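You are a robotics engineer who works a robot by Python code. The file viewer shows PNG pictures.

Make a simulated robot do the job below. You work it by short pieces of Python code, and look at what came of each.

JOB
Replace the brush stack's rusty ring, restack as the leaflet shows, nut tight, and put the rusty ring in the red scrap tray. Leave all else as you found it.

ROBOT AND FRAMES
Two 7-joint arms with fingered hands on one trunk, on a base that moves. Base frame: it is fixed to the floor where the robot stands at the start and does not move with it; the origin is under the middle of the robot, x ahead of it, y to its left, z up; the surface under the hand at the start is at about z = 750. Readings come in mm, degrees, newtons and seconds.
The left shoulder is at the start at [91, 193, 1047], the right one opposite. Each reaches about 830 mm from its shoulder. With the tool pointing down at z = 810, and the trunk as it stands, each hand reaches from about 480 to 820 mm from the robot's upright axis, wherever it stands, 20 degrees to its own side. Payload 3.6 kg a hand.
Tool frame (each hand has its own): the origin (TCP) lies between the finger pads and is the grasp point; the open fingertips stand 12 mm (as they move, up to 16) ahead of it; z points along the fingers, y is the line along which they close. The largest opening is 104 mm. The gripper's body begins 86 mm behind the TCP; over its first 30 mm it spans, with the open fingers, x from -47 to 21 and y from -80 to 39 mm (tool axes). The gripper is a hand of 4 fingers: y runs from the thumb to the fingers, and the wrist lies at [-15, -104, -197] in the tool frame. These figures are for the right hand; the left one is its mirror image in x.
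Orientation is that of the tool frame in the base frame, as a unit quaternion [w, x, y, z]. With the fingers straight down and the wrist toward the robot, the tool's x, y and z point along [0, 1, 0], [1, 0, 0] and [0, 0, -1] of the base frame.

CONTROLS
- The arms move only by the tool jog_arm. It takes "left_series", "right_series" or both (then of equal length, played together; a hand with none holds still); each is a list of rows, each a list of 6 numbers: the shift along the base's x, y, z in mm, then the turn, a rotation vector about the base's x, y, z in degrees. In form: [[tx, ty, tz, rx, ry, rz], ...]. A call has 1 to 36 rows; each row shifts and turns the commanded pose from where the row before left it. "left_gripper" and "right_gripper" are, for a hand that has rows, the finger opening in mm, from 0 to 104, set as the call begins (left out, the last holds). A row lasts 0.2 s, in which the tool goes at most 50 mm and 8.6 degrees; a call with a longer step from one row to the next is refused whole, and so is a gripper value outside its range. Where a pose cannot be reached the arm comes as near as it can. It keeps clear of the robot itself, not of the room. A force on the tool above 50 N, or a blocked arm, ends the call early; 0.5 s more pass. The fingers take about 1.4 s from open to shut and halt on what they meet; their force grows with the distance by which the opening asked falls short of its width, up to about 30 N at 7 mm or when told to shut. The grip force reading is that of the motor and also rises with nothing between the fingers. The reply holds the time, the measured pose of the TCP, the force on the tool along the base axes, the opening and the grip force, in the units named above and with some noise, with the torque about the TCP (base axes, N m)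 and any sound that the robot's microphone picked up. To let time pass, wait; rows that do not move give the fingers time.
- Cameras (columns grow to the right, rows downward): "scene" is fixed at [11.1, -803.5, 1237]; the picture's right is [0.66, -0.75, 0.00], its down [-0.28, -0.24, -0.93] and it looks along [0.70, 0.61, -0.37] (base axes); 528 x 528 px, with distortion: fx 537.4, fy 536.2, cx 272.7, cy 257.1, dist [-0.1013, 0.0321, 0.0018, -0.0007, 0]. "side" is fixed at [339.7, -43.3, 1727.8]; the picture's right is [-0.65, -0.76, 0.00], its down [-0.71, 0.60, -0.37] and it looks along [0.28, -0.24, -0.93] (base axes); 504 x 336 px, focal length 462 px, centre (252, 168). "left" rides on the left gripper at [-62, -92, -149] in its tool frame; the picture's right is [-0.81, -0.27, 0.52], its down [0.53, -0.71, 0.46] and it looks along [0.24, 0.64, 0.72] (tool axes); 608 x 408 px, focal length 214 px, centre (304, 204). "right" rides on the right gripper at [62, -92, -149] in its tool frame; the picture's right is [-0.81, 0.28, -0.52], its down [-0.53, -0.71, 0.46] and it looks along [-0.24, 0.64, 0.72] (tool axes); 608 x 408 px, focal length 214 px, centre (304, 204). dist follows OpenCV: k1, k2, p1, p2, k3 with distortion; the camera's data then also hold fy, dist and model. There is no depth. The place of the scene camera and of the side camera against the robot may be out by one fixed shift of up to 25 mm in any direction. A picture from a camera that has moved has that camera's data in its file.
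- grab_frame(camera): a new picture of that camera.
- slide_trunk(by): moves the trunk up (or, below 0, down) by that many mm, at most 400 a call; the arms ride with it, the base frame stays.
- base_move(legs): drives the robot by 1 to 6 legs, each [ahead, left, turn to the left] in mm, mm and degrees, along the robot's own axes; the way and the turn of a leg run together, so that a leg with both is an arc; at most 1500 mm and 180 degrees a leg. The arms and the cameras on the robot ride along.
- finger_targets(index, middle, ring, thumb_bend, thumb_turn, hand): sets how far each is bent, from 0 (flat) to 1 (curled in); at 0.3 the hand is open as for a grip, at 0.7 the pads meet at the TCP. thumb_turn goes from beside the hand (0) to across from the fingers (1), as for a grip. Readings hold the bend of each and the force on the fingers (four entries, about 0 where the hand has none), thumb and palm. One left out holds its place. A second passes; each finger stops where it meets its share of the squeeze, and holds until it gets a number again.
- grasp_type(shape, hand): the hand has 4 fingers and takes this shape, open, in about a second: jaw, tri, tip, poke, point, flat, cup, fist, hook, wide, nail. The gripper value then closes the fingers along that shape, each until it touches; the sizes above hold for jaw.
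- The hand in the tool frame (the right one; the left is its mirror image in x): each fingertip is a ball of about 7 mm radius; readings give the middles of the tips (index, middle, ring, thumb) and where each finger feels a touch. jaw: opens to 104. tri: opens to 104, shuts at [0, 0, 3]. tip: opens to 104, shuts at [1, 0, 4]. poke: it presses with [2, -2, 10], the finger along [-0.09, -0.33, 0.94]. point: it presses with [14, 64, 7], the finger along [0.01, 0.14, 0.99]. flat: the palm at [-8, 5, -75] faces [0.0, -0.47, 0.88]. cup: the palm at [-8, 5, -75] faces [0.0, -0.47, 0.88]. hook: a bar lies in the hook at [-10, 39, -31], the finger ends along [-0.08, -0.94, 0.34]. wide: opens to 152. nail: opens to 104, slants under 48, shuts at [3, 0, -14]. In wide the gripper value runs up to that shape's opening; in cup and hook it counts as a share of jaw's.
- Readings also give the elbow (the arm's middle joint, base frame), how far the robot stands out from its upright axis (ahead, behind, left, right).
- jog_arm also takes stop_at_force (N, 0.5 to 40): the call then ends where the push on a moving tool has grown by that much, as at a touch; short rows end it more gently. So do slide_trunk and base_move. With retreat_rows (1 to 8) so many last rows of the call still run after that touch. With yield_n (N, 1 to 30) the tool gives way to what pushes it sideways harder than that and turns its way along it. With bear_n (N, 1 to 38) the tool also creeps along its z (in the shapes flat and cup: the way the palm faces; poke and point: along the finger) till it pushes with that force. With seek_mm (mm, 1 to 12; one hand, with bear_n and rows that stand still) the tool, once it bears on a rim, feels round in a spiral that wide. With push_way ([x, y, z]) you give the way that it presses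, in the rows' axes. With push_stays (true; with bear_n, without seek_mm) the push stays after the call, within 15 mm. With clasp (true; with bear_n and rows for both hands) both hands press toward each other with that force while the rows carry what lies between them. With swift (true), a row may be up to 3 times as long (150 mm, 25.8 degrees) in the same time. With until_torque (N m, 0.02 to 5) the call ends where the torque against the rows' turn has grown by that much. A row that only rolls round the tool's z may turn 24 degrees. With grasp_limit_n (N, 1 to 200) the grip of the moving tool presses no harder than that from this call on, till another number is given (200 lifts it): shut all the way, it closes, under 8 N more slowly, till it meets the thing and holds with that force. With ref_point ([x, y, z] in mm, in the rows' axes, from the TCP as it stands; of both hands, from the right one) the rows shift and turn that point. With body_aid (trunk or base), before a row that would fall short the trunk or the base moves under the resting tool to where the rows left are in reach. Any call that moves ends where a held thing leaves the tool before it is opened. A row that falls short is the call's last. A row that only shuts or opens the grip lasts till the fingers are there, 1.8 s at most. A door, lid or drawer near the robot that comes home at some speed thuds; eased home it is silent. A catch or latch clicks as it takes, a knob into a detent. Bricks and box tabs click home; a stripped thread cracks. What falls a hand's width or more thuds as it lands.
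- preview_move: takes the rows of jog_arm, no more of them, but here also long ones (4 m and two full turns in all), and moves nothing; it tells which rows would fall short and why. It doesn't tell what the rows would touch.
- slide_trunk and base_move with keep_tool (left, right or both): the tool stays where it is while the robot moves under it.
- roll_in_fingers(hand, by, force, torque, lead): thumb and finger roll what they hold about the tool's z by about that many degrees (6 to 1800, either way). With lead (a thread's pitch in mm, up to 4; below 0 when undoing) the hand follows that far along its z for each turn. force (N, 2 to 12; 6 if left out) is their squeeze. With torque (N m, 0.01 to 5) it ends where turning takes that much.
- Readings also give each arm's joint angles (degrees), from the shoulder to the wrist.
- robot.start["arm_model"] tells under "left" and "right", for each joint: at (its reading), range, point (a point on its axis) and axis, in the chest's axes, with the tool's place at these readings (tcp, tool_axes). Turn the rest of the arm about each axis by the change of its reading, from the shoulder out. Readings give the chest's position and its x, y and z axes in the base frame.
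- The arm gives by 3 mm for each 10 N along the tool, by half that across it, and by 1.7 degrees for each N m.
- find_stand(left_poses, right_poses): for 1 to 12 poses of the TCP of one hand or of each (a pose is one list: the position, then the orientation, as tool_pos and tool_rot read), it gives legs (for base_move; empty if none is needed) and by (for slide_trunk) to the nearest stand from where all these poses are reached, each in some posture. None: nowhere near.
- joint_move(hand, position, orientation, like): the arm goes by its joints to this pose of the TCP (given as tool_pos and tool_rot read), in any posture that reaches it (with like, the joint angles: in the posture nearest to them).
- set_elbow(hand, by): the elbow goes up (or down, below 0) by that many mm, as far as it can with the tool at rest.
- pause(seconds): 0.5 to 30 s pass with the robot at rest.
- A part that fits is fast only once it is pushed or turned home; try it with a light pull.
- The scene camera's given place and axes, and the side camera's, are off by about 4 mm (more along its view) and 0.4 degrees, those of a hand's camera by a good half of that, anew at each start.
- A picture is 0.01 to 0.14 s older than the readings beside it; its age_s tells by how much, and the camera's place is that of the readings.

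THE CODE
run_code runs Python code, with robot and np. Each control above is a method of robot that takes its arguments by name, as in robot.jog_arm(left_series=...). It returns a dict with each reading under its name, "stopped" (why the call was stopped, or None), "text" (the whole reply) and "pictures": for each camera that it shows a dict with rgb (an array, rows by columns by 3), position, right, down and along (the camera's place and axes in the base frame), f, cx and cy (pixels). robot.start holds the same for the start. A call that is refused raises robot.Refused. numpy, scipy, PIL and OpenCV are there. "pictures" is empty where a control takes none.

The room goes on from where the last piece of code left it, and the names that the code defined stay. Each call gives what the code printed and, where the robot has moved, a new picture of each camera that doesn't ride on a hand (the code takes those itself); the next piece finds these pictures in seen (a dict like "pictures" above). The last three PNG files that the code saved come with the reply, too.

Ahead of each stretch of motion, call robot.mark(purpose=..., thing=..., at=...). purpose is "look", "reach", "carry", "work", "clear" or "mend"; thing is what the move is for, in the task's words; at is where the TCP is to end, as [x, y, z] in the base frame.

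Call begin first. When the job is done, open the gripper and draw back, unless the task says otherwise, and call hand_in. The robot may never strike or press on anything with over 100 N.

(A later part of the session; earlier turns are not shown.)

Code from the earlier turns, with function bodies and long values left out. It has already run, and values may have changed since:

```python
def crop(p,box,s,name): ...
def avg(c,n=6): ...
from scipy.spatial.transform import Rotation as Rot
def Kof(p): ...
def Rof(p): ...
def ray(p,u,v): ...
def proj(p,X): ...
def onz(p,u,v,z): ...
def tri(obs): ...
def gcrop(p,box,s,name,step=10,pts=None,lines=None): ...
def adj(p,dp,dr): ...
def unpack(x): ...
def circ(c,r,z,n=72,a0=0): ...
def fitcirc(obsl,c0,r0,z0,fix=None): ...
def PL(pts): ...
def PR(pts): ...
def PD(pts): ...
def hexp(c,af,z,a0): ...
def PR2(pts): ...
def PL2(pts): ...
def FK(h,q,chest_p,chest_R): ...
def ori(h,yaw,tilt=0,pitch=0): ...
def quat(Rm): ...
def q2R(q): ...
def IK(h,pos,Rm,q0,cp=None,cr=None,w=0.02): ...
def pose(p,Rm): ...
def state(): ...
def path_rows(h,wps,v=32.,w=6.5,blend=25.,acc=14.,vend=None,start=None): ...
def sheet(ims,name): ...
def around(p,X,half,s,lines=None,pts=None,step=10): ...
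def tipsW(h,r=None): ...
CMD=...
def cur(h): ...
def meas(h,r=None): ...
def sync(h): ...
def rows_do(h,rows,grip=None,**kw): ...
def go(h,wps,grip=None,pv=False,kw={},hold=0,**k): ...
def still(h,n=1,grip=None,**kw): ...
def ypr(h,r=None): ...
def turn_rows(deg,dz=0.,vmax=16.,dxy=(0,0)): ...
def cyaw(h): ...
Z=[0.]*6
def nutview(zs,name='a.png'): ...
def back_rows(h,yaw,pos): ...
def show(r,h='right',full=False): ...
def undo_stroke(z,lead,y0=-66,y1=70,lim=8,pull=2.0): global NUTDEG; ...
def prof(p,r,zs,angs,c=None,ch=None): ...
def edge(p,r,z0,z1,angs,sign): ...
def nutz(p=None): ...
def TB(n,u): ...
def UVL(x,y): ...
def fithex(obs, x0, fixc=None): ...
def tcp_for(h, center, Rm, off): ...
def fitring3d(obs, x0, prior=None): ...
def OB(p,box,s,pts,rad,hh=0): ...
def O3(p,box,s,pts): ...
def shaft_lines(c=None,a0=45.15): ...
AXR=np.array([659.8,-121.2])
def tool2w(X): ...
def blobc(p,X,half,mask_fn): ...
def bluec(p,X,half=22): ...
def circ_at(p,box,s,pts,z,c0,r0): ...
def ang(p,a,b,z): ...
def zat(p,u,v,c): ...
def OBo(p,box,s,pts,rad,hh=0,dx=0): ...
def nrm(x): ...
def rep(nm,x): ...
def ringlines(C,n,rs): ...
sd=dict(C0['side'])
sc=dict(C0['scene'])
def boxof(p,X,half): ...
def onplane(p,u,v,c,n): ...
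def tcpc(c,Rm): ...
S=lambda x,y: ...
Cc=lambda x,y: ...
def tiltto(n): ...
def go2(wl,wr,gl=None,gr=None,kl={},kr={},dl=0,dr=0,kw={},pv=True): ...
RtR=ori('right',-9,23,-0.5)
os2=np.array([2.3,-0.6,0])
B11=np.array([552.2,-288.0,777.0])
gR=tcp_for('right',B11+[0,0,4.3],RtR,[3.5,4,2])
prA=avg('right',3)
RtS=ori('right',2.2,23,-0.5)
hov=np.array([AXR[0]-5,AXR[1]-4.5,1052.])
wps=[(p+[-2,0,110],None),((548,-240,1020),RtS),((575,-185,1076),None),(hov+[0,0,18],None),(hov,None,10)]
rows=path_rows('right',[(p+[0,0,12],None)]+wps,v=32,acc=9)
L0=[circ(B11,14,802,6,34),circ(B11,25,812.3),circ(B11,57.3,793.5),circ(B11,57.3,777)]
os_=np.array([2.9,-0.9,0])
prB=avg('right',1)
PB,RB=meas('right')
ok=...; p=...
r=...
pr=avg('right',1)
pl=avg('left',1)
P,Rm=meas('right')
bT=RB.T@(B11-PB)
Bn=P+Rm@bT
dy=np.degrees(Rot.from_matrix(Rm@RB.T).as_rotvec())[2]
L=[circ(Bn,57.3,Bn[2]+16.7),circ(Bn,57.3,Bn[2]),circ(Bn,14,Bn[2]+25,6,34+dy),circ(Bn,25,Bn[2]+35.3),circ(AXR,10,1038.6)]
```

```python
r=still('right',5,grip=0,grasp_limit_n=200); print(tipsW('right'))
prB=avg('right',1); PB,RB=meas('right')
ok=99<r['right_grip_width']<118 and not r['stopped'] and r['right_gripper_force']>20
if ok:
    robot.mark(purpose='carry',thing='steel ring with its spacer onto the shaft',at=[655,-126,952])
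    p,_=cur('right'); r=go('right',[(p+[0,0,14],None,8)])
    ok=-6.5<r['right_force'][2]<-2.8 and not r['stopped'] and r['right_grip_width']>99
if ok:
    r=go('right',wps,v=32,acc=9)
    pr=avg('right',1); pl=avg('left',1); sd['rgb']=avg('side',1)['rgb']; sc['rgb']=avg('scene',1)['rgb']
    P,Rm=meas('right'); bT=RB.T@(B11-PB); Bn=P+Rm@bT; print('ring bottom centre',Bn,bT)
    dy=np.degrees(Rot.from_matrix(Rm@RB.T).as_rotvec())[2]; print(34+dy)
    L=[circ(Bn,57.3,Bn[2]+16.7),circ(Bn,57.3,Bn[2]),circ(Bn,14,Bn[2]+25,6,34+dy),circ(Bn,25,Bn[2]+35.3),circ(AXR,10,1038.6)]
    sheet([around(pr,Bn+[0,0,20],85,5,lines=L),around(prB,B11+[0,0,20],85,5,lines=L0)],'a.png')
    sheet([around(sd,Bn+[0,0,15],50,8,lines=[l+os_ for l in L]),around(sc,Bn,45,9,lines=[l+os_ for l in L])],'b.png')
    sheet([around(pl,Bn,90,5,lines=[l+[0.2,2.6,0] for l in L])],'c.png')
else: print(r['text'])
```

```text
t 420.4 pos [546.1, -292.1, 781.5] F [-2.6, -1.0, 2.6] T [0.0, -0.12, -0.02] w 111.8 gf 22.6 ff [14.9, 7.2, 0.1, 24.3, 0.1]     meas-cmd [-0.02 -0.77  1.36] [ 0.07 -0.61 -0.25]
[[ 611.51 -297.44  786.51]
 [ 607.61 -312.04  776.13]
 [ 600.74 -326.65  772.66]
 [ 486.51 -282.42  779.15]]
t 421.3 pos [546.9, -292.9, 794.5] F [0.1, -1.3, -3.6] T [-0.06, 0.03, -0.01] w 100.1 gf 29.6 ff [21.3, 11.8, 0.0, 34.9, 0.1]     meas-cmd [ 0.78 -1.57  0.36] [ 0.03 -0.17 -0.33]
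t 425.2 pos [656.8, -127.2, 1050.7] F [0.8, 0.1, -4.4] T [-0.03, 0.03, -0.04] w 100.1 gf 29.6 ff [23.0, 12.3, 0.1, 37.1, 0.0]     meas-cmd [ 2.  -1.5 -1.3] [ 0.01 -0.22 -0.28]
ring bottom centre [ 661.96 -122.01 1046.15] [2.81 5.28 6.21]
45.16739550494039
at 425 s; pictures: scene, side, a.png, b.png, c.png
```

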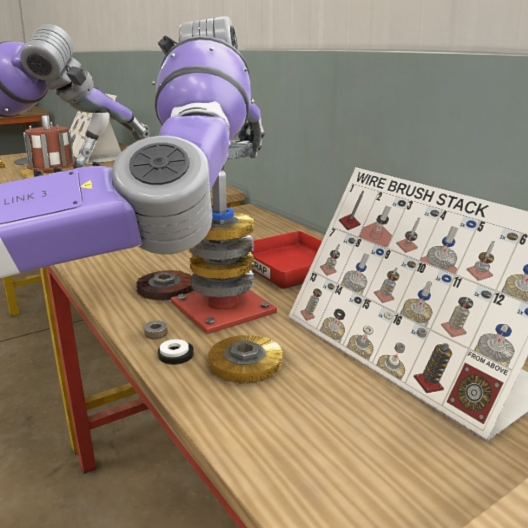

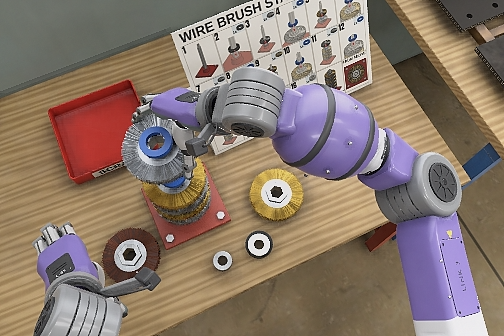

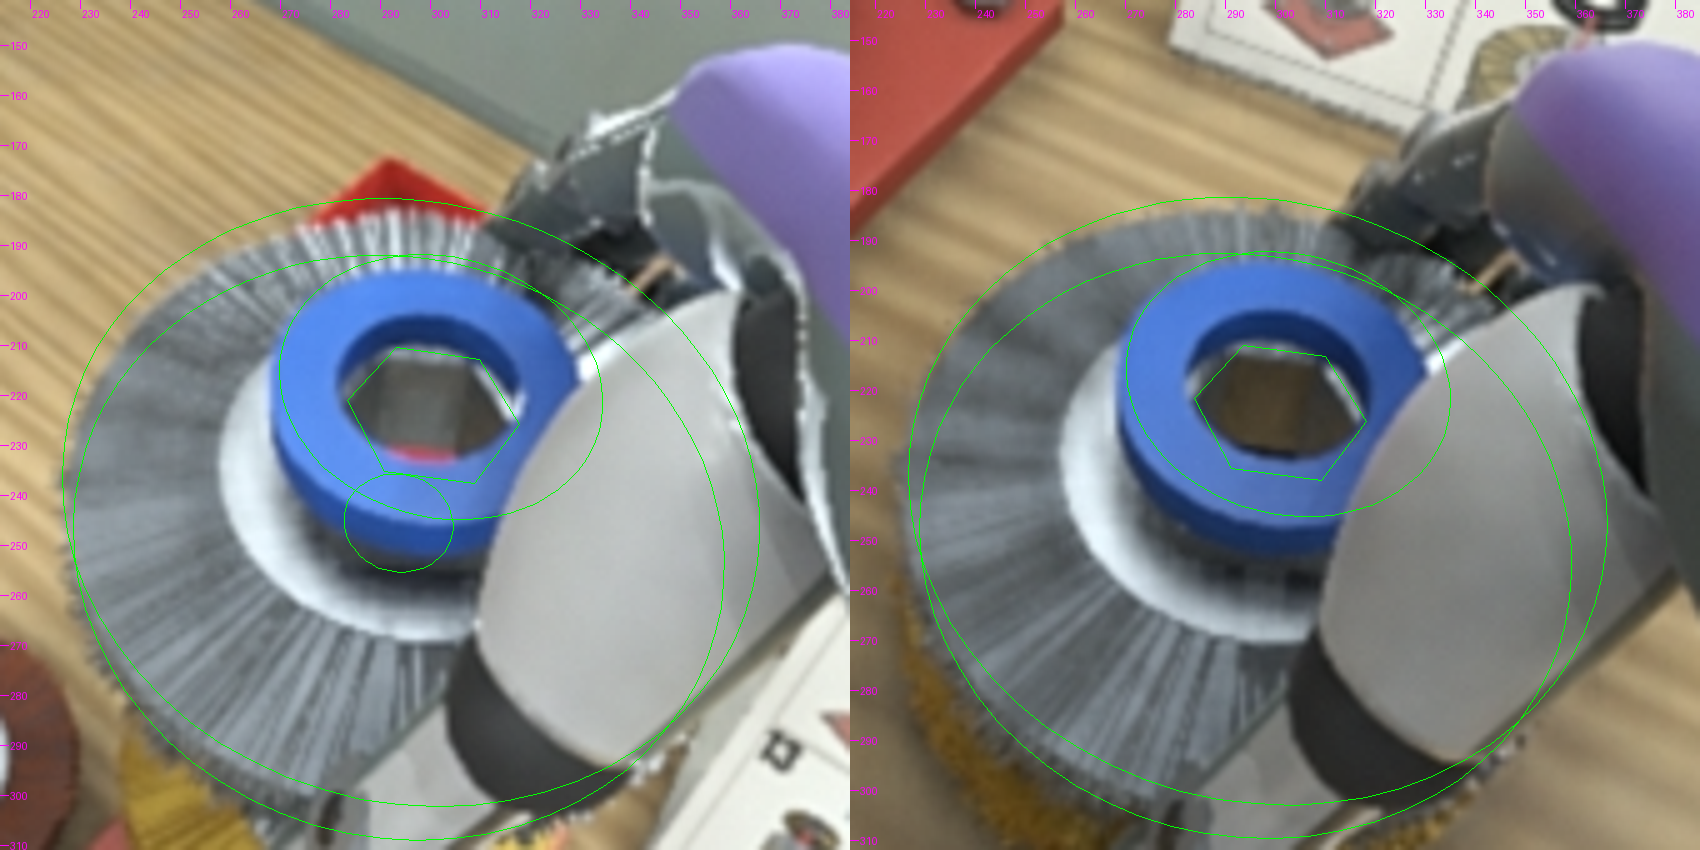

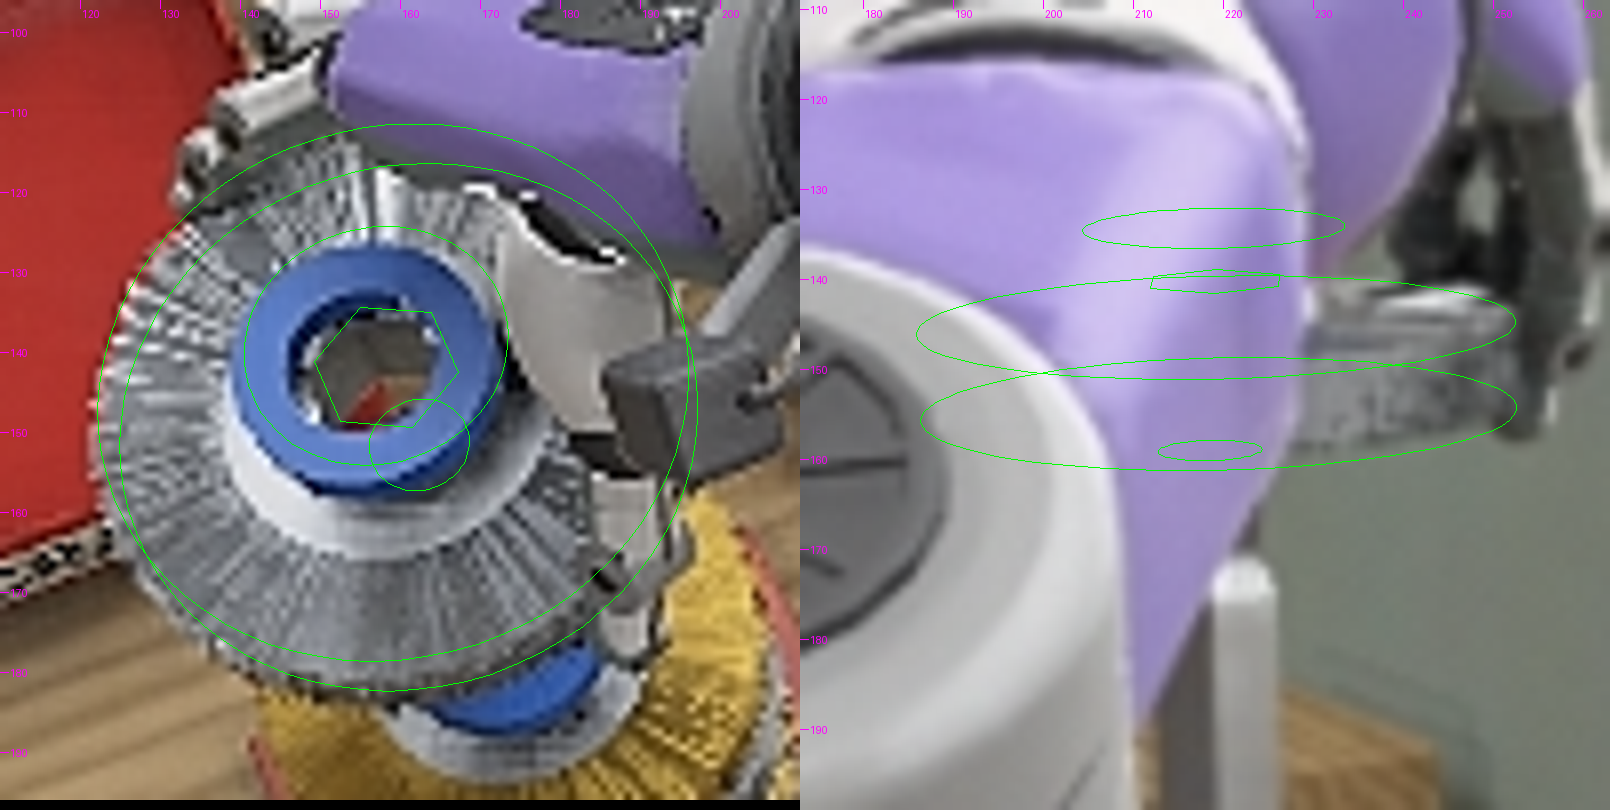

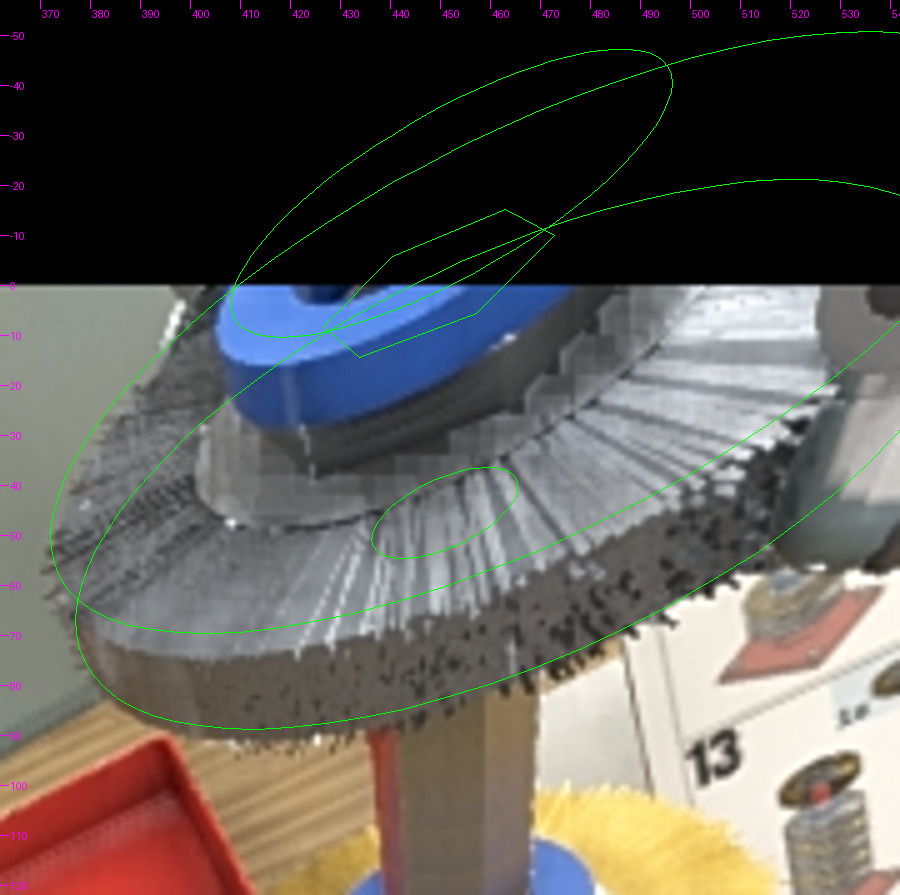

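```python
rows=[[-1.6,-1.0,-2,1.5,0,0]]+[[0,0,-4,0,0,0]]*12+[[0,0,-5,0,0,0]]*11
r=rows_do('right',rows,stop_at_force=7)
pr=avg('right',1); pl=avg('left',1); sd['rgb']=avg('side',1)['rgb']
P,Rm=meas('right'); Bn=P+Rm@bT; print('ring bottom centre',Bn)
sheet([around(pl,Bn,100,4),around(sd,Bn+[0,0,15],50,8)],'a.png')
```

```text
t 430.3 pos [653.6, -128.1, 949.9] F [1.9, 0.8, 0.3] T [0.04, -0.08, -0.04] w 100.4 gf 30.4 ff [25.4, 13.8, 0.0, 37.7, 0.0]     meas-cmd [ 0.4 -1.4  2.9] [ 0.18 -0.66 -0.38]
ring bottom centre [ 658.8  -122.79  945.54]
at 430 s; pictures: scene, side, a.png
```

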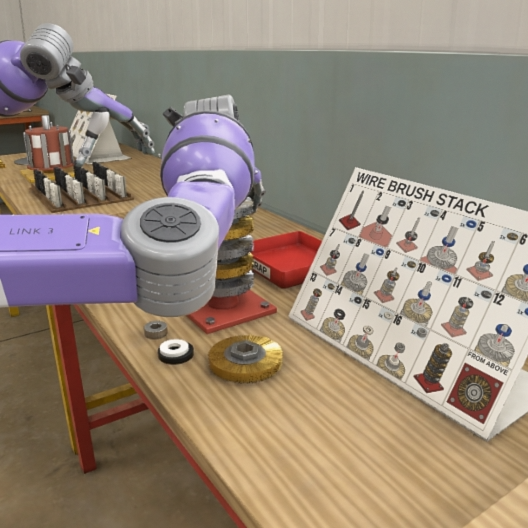

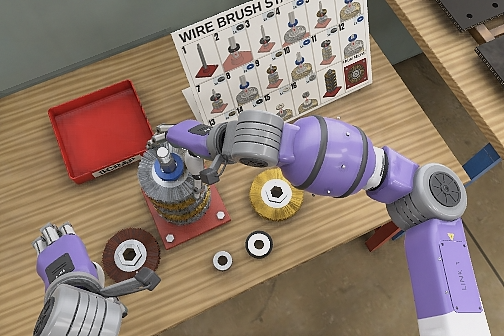

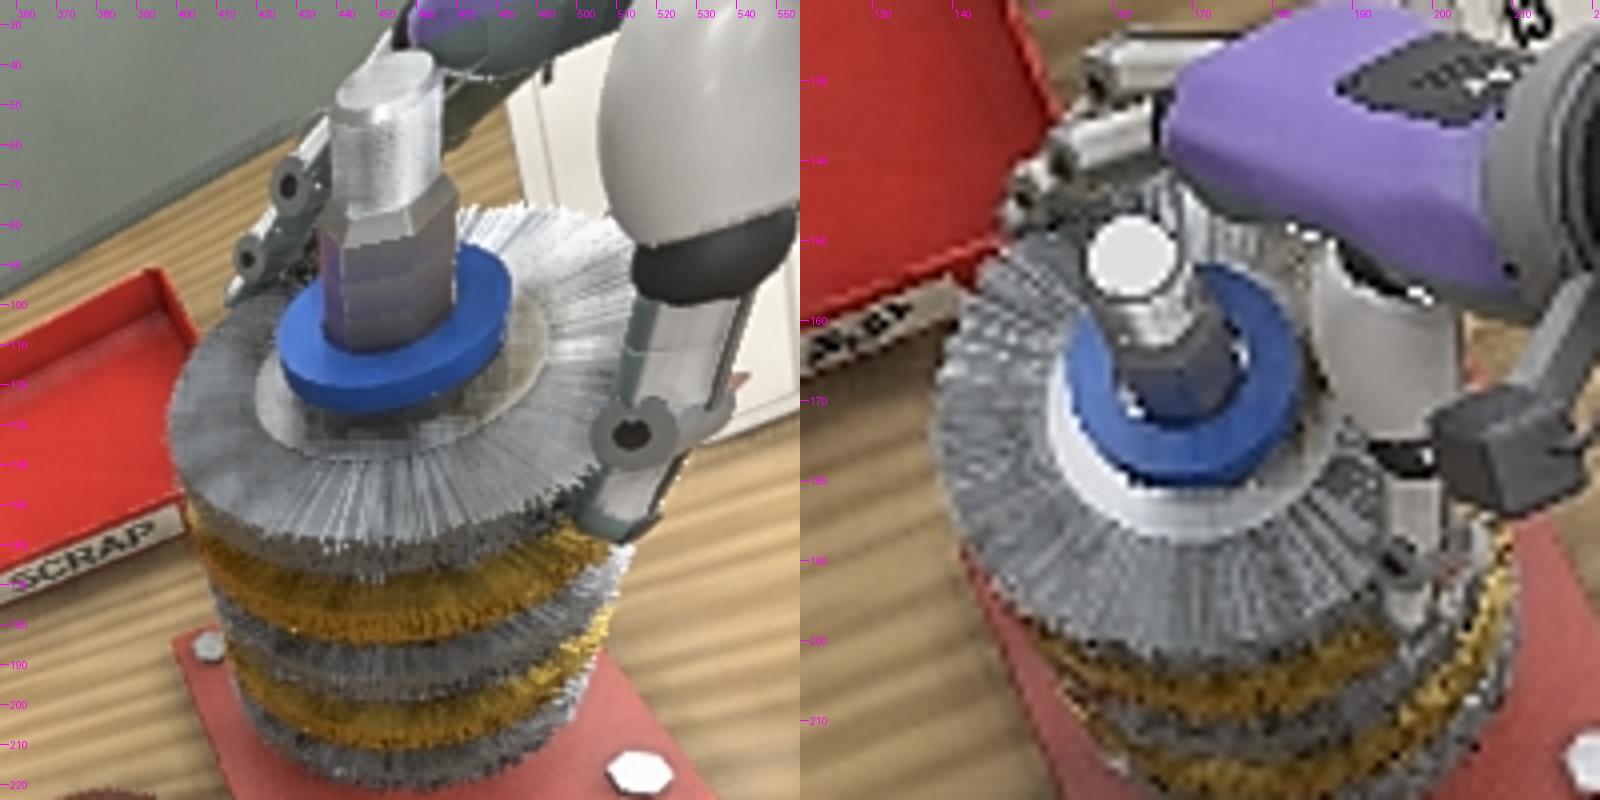

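```python
robot.mark(purpose='clear',thing='steel ring on the shaft',at=[640,-200,970])
r=still('right',2,grip=137)
sd['rgb']=avg('side',6)['rgb']; sc['rgb']=avg('scene',6)['rgb']; pl=avg('left',3)
X13=[549,-286,776]
sheet([around(sd,X13,32,12.5),around(sc,X13,42,9.5)],'a.png')
sheet([around(pl,Bn,100,4),around(sc,[660,-121,880],70,5.7)],'b.png')
print(boxof(sd,X13,32),boxof(sc,X13,42))
```

```text
t 433.1 pos [653.8, -127.9, 950.1] F [-0.4, -0.9, 0.0] T [-0.03, -0.04, -0.05] w 139.6 gf 0.1 ff [0.0, 0.0, 0.0, 0.1, 0.1]     meas-cmd [ 0.6 -1.2  3.1] [ 0.18 -0.66 -0.38]
(245, 160) (202, 306)
at 433 s; pictures: scene, side, a.png, b.png
```

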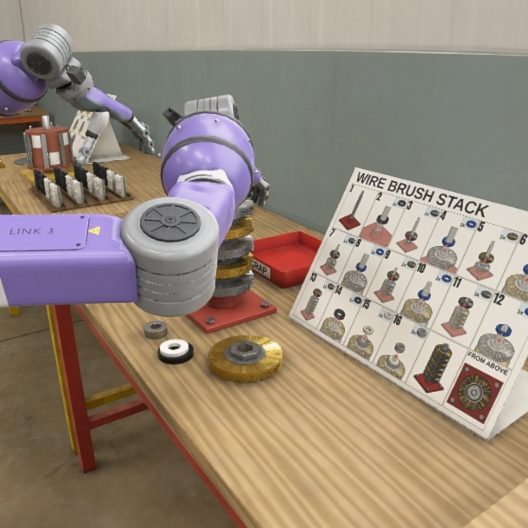

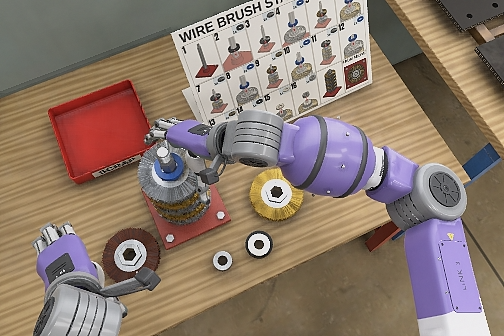

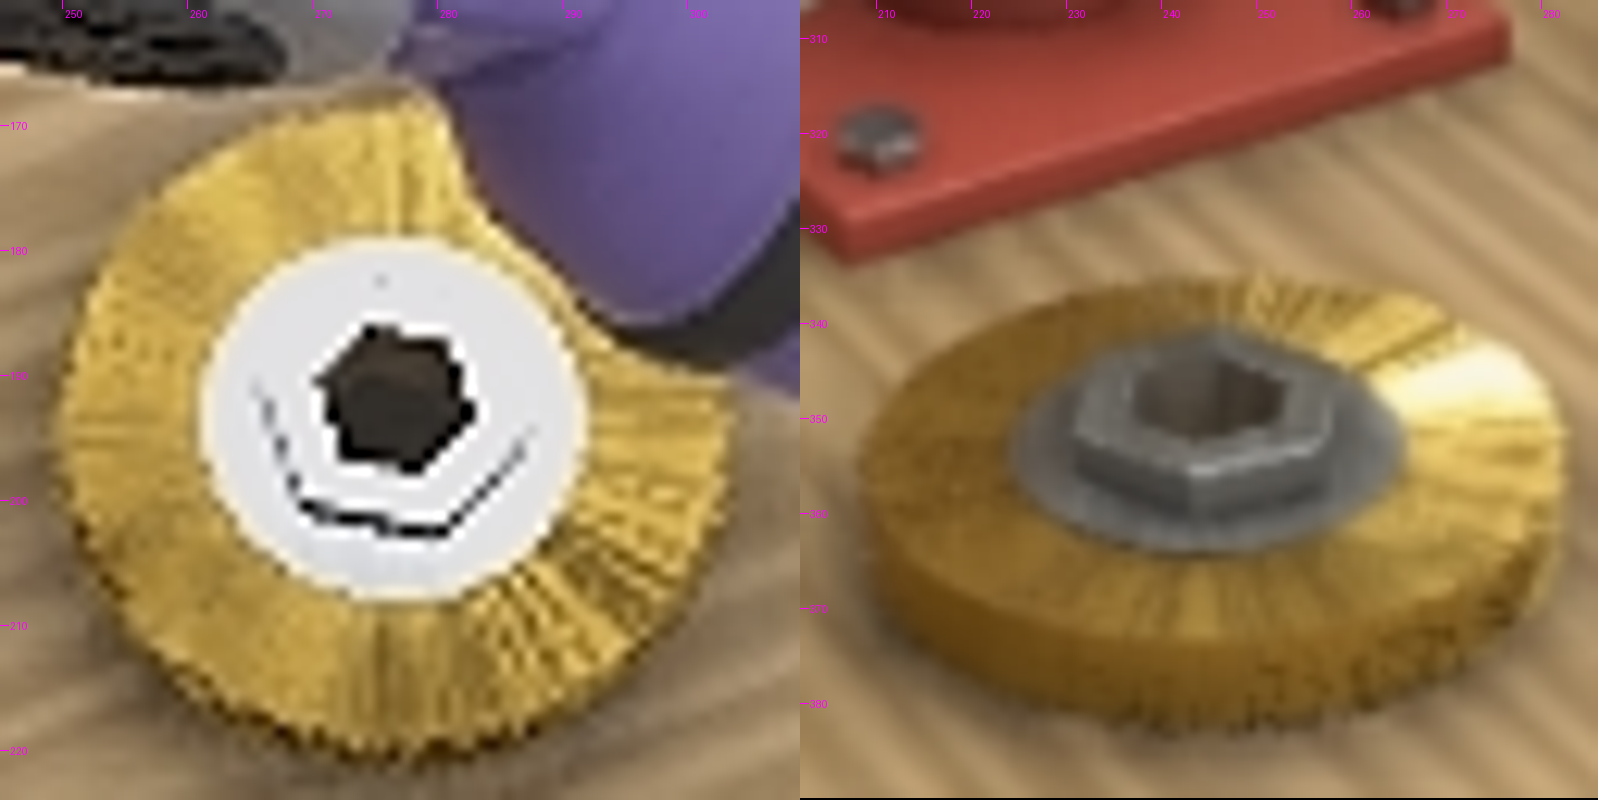

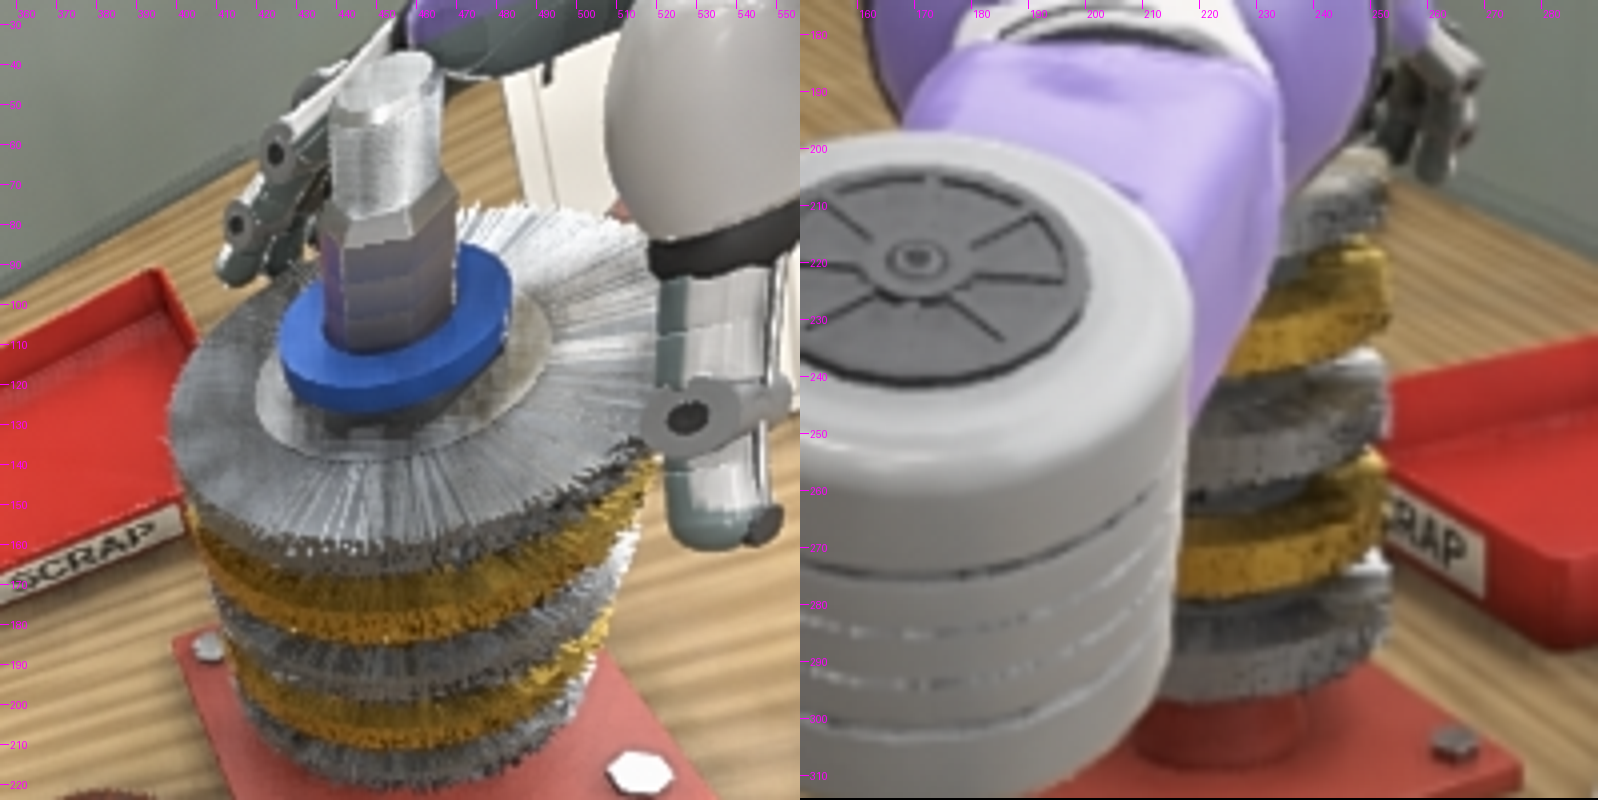

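```python
def hexq(p,b,s,off,pts,z):
    Q=np.array([onz(p,b[0]+(x-off)/s,b[1]+y/s,z)[:2] for x,y in pts]); c=Q.mean(0); d=Q-c
    return c.round(1),np.hypot(*d.T).round(1),round(np.degrees(np.angle(np.mean(np.exp(6j*np.arctan2(d[:,1],d[:,0])))))/6%60,1)
h1=hexq(sd,(245,160),12.5,0,[(374,324),(450,337),(476,412),(417,474),(340,460),(314,381)],776.5); print(h1)
h2=hexq(sc,(202,306),9.5,800,[(1076,432),(1192,472),(1325,443),(1332,372),(1213,330),(1090,367)],776.5); print(h2)
B13=np.r_[h1[0]+[-2.3,0.6],751.5]
Rv=ori('right',0,0,0)
gV=tcp_for('right',[B13[0],B13[1],761.5],Rv,[-4,3,0]); print(gV)
CMD['right'][0]=meas('right')[0]+np.array([0,0.5,-1.5])
p,_=cur('right')
robot.mark(purpose='reach',thing='top brass ring',at=[float(x) for x in gV])
r=go('right',[(p+[-6,-72,14],None,25),((590,-262,900),ori('right',0,10,0)),(gV+[0,0,70],Rv),(gV+[0,0,38],None,14)],grip=135,pv=True,blend=20)
pr=avg('right',3); sc['rgb']=avg('scene',3)['rgb']; tp=tipsW('right'); print(tp)
L=[circ(B13,57.3,768),circ(B13,24.2,776.5,6,h1[2]),circ(B13,14,776.5,6,h1[2])]+[np.array([t,t-[0,0,38]]) for t in tp]
sheet([around(pr,B13+[0,0,20],80,5,lines=L),around(pr,B13+[0,0,25],30,13.3)],'a.png')
print(boxof(pr,B13+[0,0,25],30))
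sheet([around(sc,[660,-121,900],80,5)],'b.png')
```

```text
(array([ 550.8, -286.3]), array([13.9, 14.7, 14.1, 14.2, 14.8, 14.2]), np.float64(37.2))
(array([ 547.7, -286.8]), array([22.8, 21.7, 24.1, 23. , 23.3, 22.8]), np.float64(38.1))
[ 545.5 -281.7  761.5]
13 rows; every row is in reach
t 436.1 pos [545.0, -280.9, 799.2] F [0.5, -0.3, -0.4] T [-0.01, -0.02, -0.01] w 133.4 gf 0.0 ff [0.0, 0.0, 0.1, 0.0, 0.0]     meas-cmd [-0.5  0.8 -0.3] [ 0.16 -0.49 -0.16]
[[ 619.05 -275.33  806.74]
 [ 618.72 -291.93  805.4 ]
 [ 620.35 -308.74  808.36]
 [ 471.94 -281.11  806.18]]
(265, 220)
at 436 s; pictures: scene, side, a.png, b.png
```

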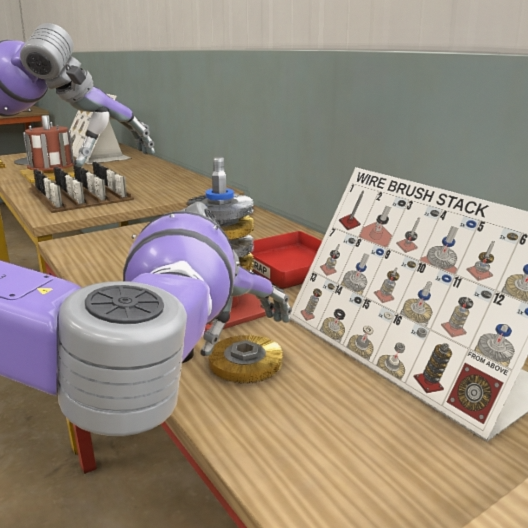

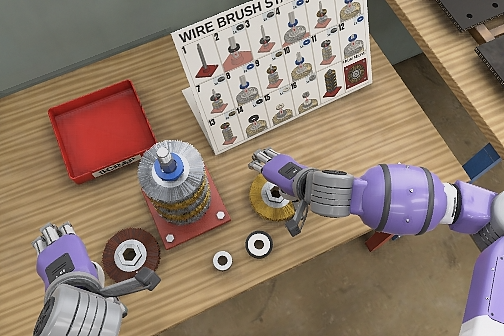

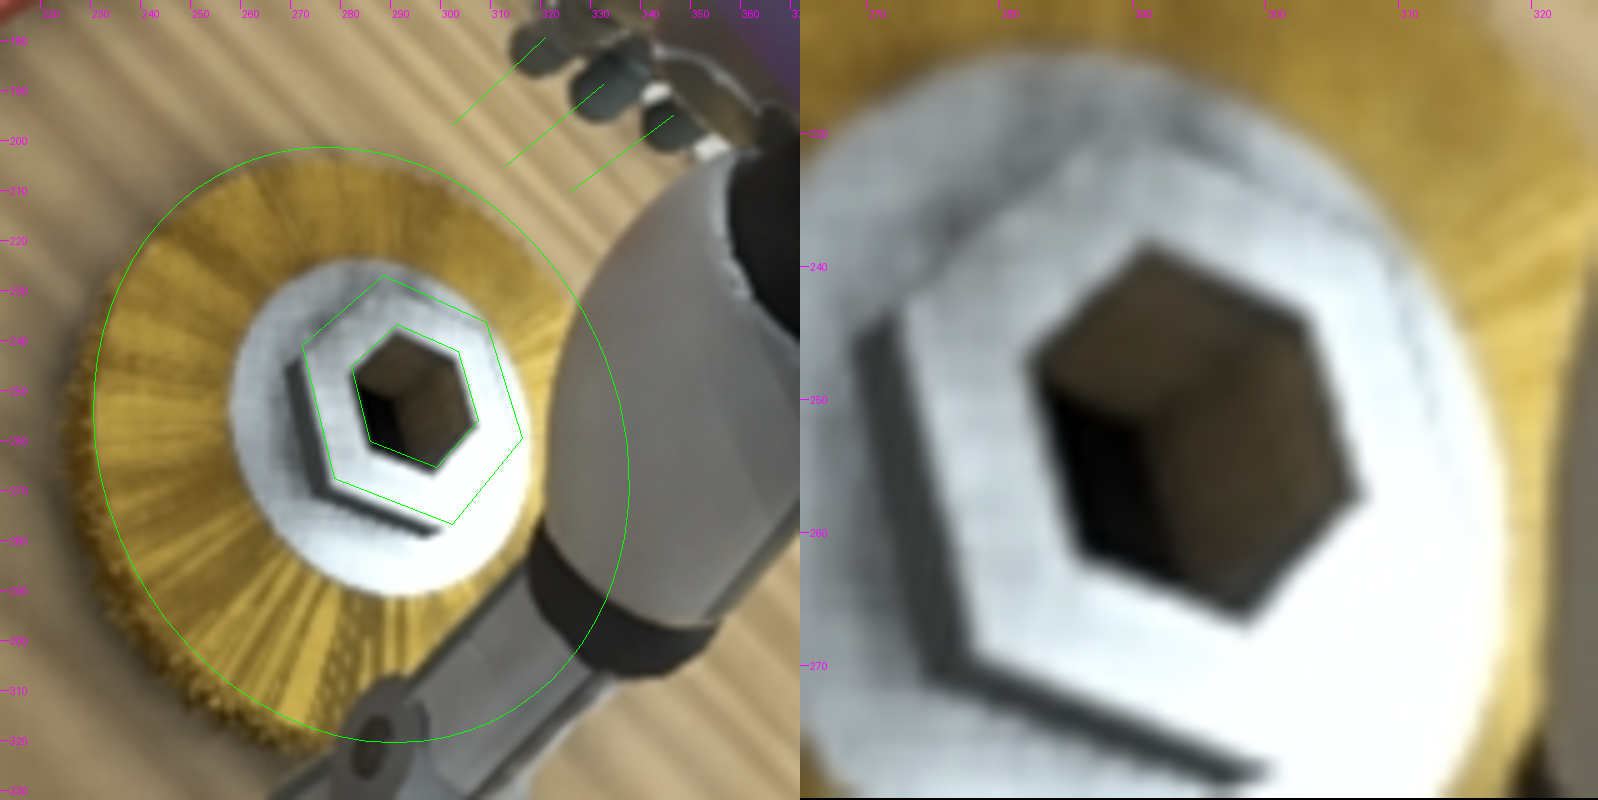

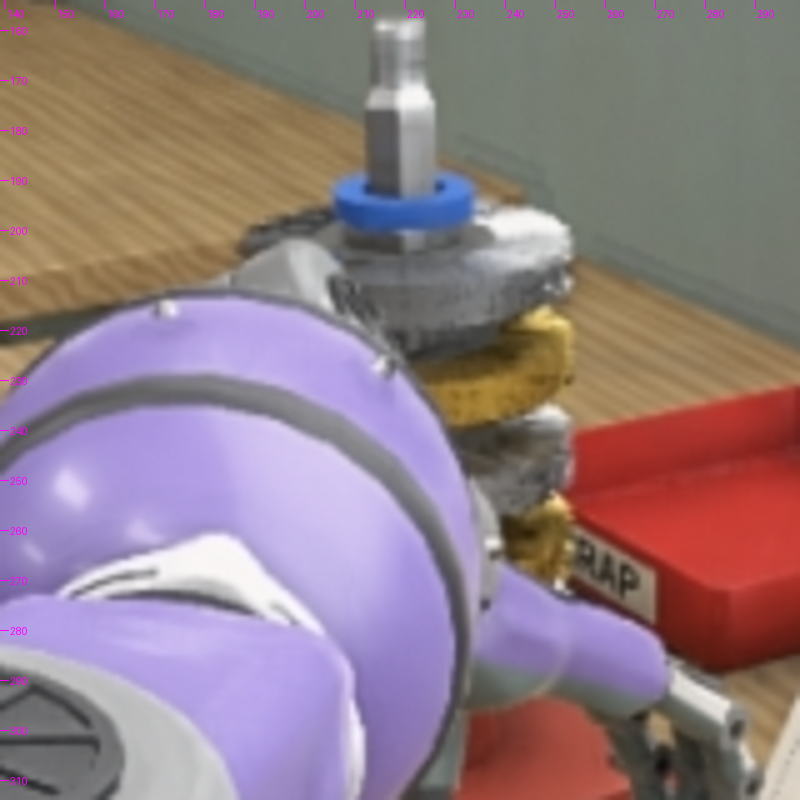

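```python
h3=hexq(pr,(265,220),13.3,800,[(1147,237),(1307,315),(1369,496),(1247,632),(1076,555),(1025,362)],776.5); print(h3)
HX=(h3[2]*2+h1[2])/3
B13=np.r_[(h3[0]+B13[:2])/2,751.5]
gV=tcp_for('right',[B13[0],B13[1],760.3],Rv,[-4,3,0])
r=go('right',[(gV+[0,0,15],None,12),(gV+[0,-0.5,0],None,5)],blend=3,kw=dict(stop_at_force=4))
r=still('right',6,grip=0,grasp_limit_n=200); print(tipsW('right'))
prB=avg('right',1); PB,RB=meas('right')
bT=RB.T@(B13-PB); print(bT)
RvS=ori('right',45.15-HX,0,0)
hov=np.array([*AXR,1047.])-RvS@bT
p,_=cur('right')
wps=[(p+[0,0,120],None),((552,-240,1020),RvS),((578,-180,1080),None),(hov+[0,0,18],None),(hov,None,10)]
ok=99<r['right_grip_width']<118 and not r['stopped'] and r['right_gripper_force']>20
if ok:
    robot.mark(purpose='carry',thing='top brass ring onto the shaft',at=[float(hov[0]),float(hov[1]),990])
    r=go('right',[(p+[0,0,14],None,8)])
    ok=-6.5<r['right_force'][2]<-2.5 and not r['stopped'] and r['right_grip_width']>99
if ok:
    r=go('right',wps,v=32,acc=9,pv=True)
    pr=avg('right',1); pl=avg('left',1); sd['rgb']=avg('side',1)['rgb']; sc['rgb']=avg('scene',1)['rgb']
    P,Rm=meas('right'); Bn=P+Rm@bT; print('ring bottom centre',Bn,bT)
    dy=np.degrees(Rot.from_matrix(Rm@RB.T).as_rotvec())[2]; print(HX+dy)
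    L=[circ(Bn,57.3,Bn[2]+16.7),circ(Bn,57.3,Bn[2]),circ(Bn,14,Bn[2]+25,6,HX+dy),circ(Bn,24.2,Bn[2]+25,6,HX+dy),circ(AXR,10,1038.6)]
    L0=[circ(B13,57.3,768),circ(B13,24.2,776.5,6,HX),circ(B13,14,776.5,6,HX)]
    sheet([around(pr,Bn+[0,0,20],85,5,lines=L),around(prB,B13+[0,0,20],85,5,lines=L0)],'a.png')
    sheet([around(sd,Bn+[0,0,15],50,8,lines=[l+os_ for l in L]),around(sc,Bn,45,9,lines=[l+os_ for l in L])],'b.png')
    sheet([around(pl,Bn,90,5,lines=[l+[0.2,2.6,0] for l in L])],'c.png')
else: print(r['text'])
```

```text
(array([ 546.9, -285.8]), array([14.4, 13.8, 14.4, 14.2, 13.8, 13.9]), np.float64(37.4))
t 438.1 pos [544.8, -281.0, 758.8] F [0.0, 0.4, -0.6] T [0.0, 0.0, 0.04] w 133.4 gf 0.0 ff [0.1, 0.1, 0.0, 0.1, 0.0]     meas-cmd [ 0.1   1.25 -1.5 ] [ 0.16 -0.32 -0.16]
t 440.9 pos [544.6, -281.0, 759.3] F [-1.1, 0.8, 0.4] T [0.01, -0.07, 0.0] w 103.3 gf 30.1 ff [17.2, 10.5, 5.3, 34.8, 0.1]     meas-cmd [-0.1   1.25 -1.  ] [ 0.16 -0.49 -0.16]
[[ 611.1  -275.89  761.88]
 [ 609.77 -292.48  758.72]
 [ 607.31 -309.18  760.35]
 [ 485.91 -279.93  758.4 ]]
[-4.76  3.05  7.81]
t 441.9 pos [545.6, -282.2, 773.3] F [0.5, -0.1, -3.8] T [0.0, 0.01, 0.04] w 103.4 gf 29.8 ff [16.9, 10.5, 6.5, 34.5, 0.0]     meas-cmd [ 0.9   0.05 -1.  ] [ 0.16 -0.32 -0.16]
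18 rows; every row is in reach
t 446.0 pos [656.0, -117.5, 1051.6] F [-0.5, 0.0, -4.4] T [0.04, 0.03, 0.02] w 104.0 gf 30.2 ff [17.2, 11.2, 7.4, 35.0, 0.0]     meas-cmd [-0.13 -0.6  -3.21] [ 0.01 -0.16  0.05]
ring bottom centre [ 659.69 -121.8  1043.8 ] [-4.76  3.05  7.81]
45.36039761069614
at 446 s; pictures: scene, side, a.png, b.png, c.png
```

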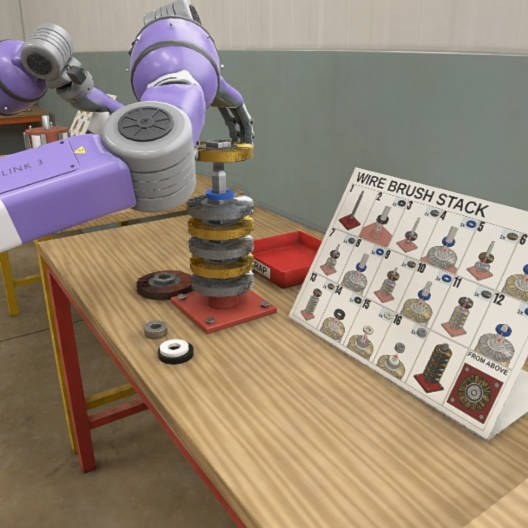

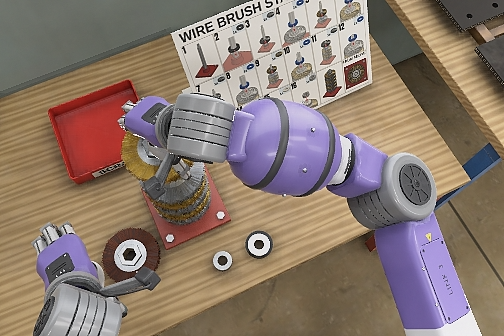

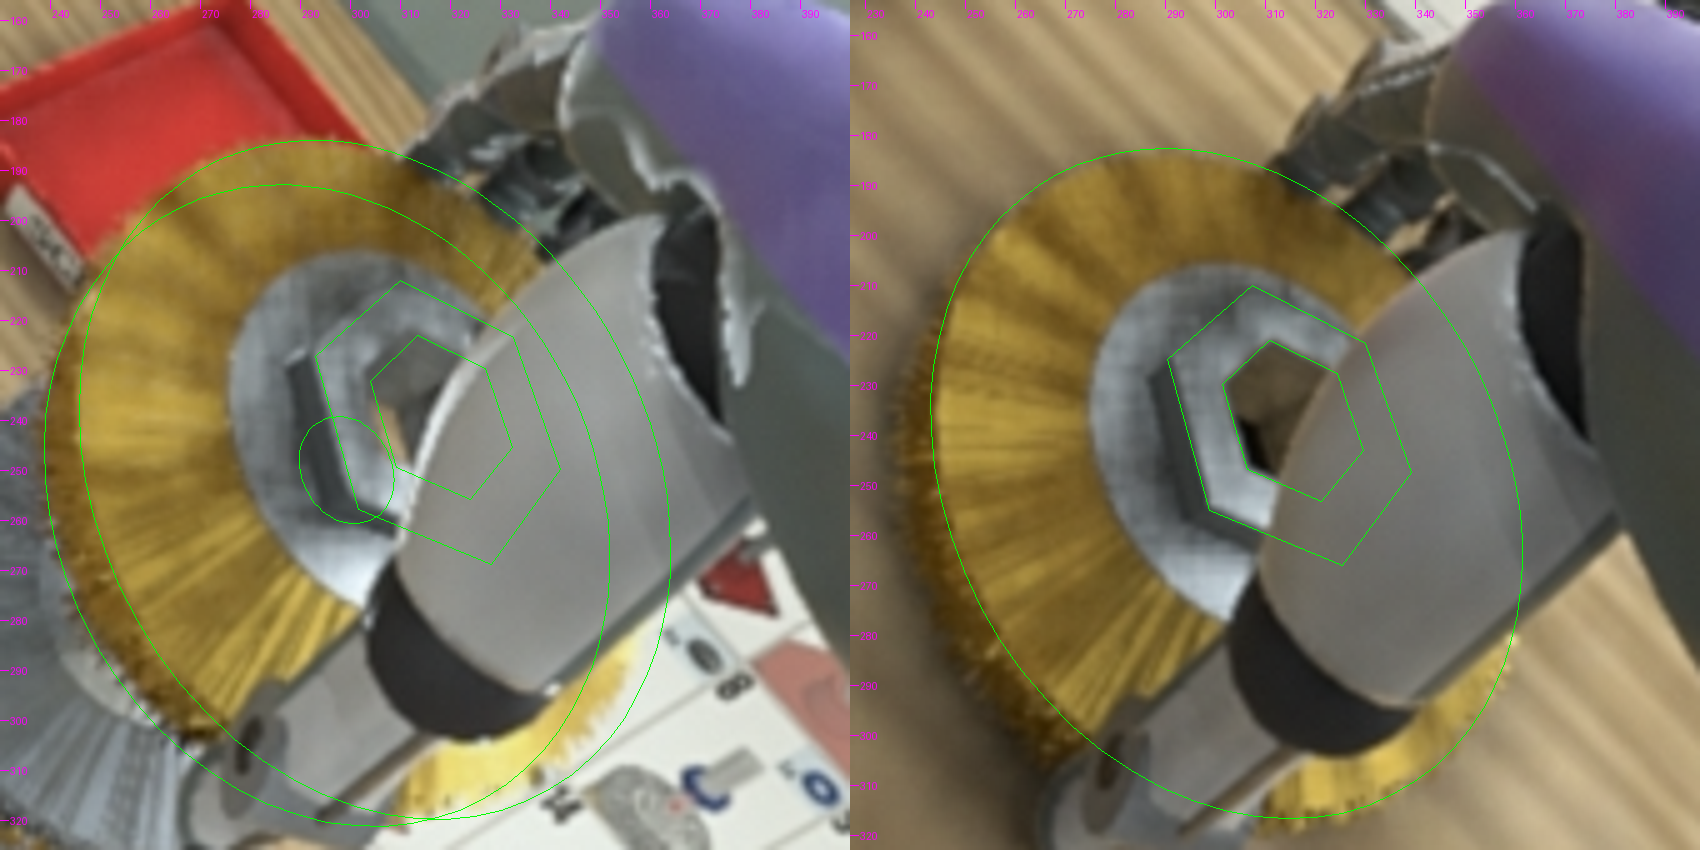

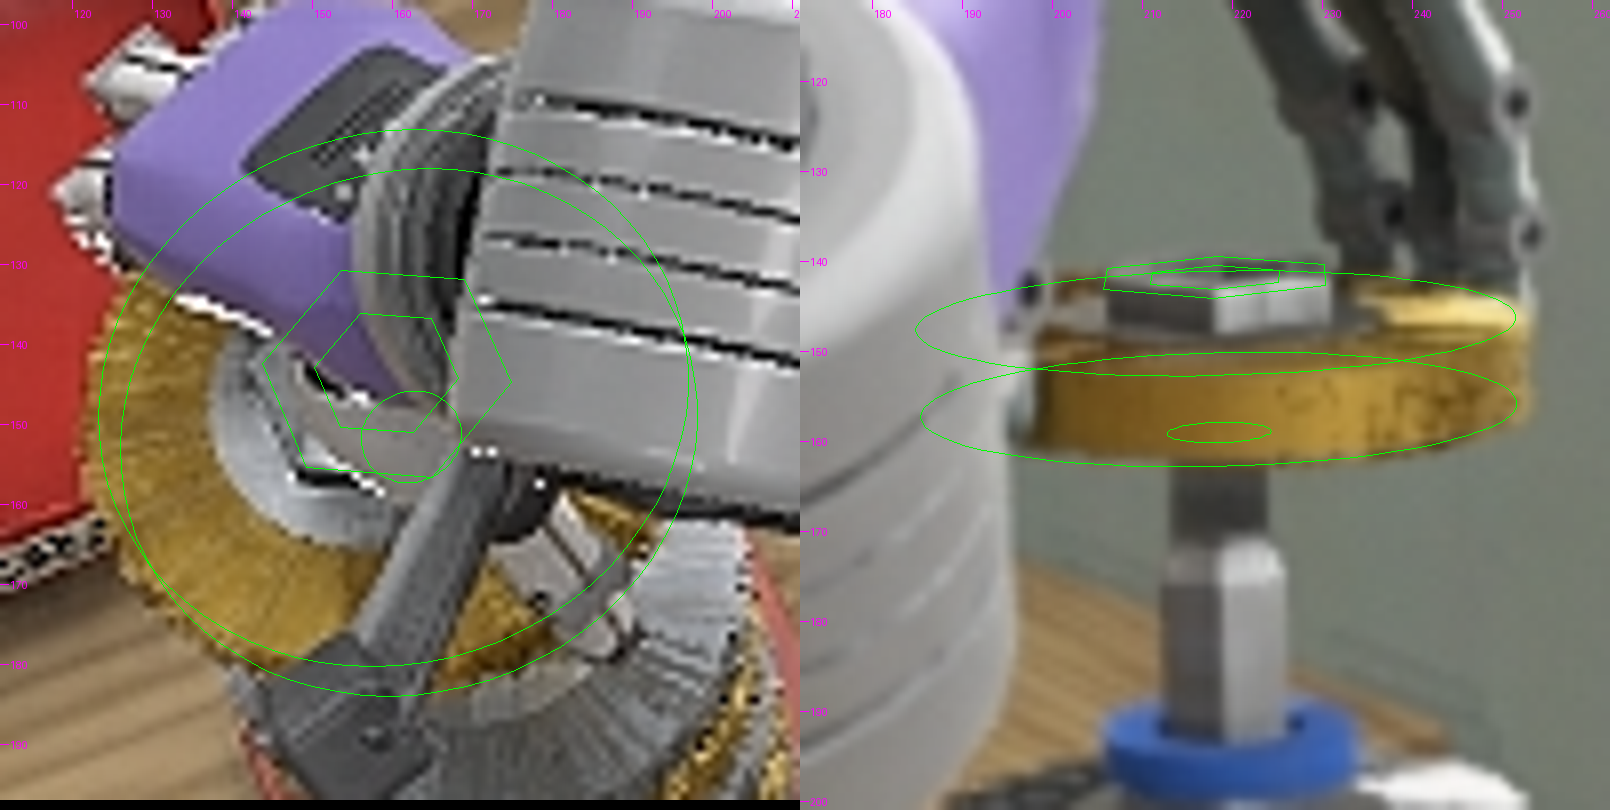

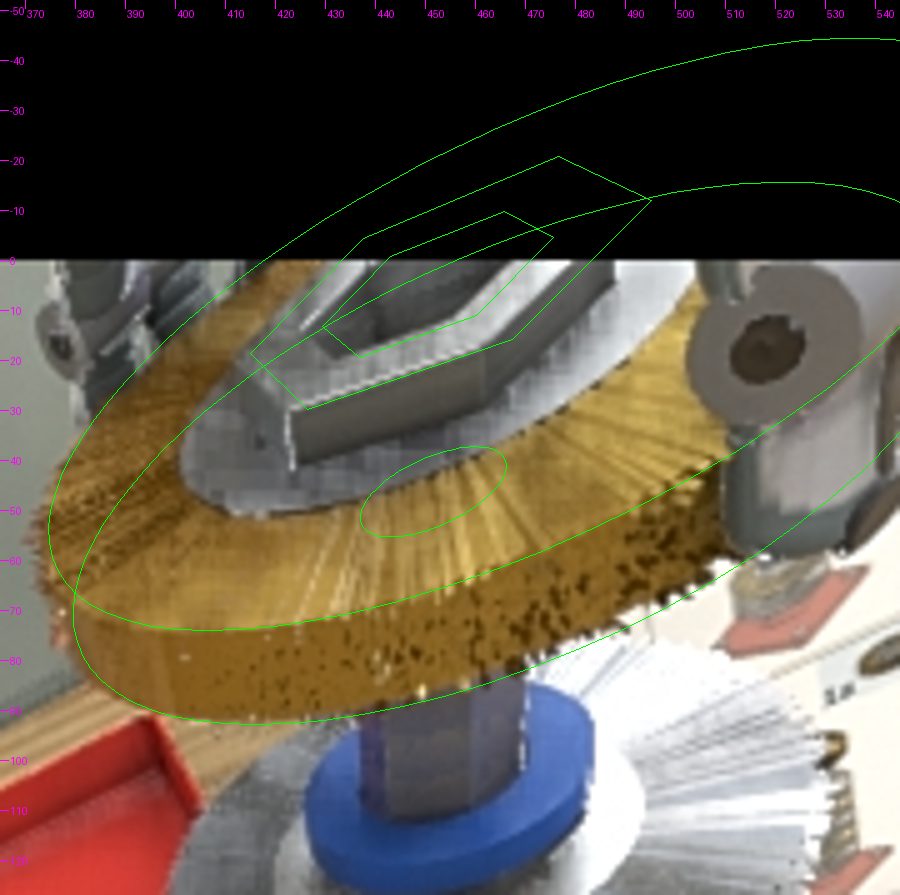

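```python
rows=[[-1.1,-1.1,-2,0,0,0]]+[[0,0,-4,0,0,0]]*16+[[0,0,-2,0,0,0]]*2
r=rows_do('right',rows,stop_at_force=7)
pl=avg('left',1); sc['rgb']=avg('scene',1)['rgb']
P,Rm=meas('right'); Bn=P+Rm@bT; print('ring bottom centre',Bn)
sheet([around(pl,Bn,100,4),around(sc,[660,-121,930],80,5)],'a.png')
```

```text
t 450.3 pos [654.0, -116.7, 991.3] F [0.5, 0.0, -1.6] T [0.02, -0.05, 0.05] w 103.6 gf 29.8 ff [15.6, 11.0, 6.2, 31.3, 0.0] ["stopped in row 19 (right hand): the force on the tool changed by as much as was asked; the commanded pose now lies on the row's line, as far along as the tool got"]    meas-cmd [0. 0. 0.] [0. 0. 0.]
ring bottom centre [ 657.7  -121.01  983.51]
at 450 s; pictures: scene, side, a.png
```

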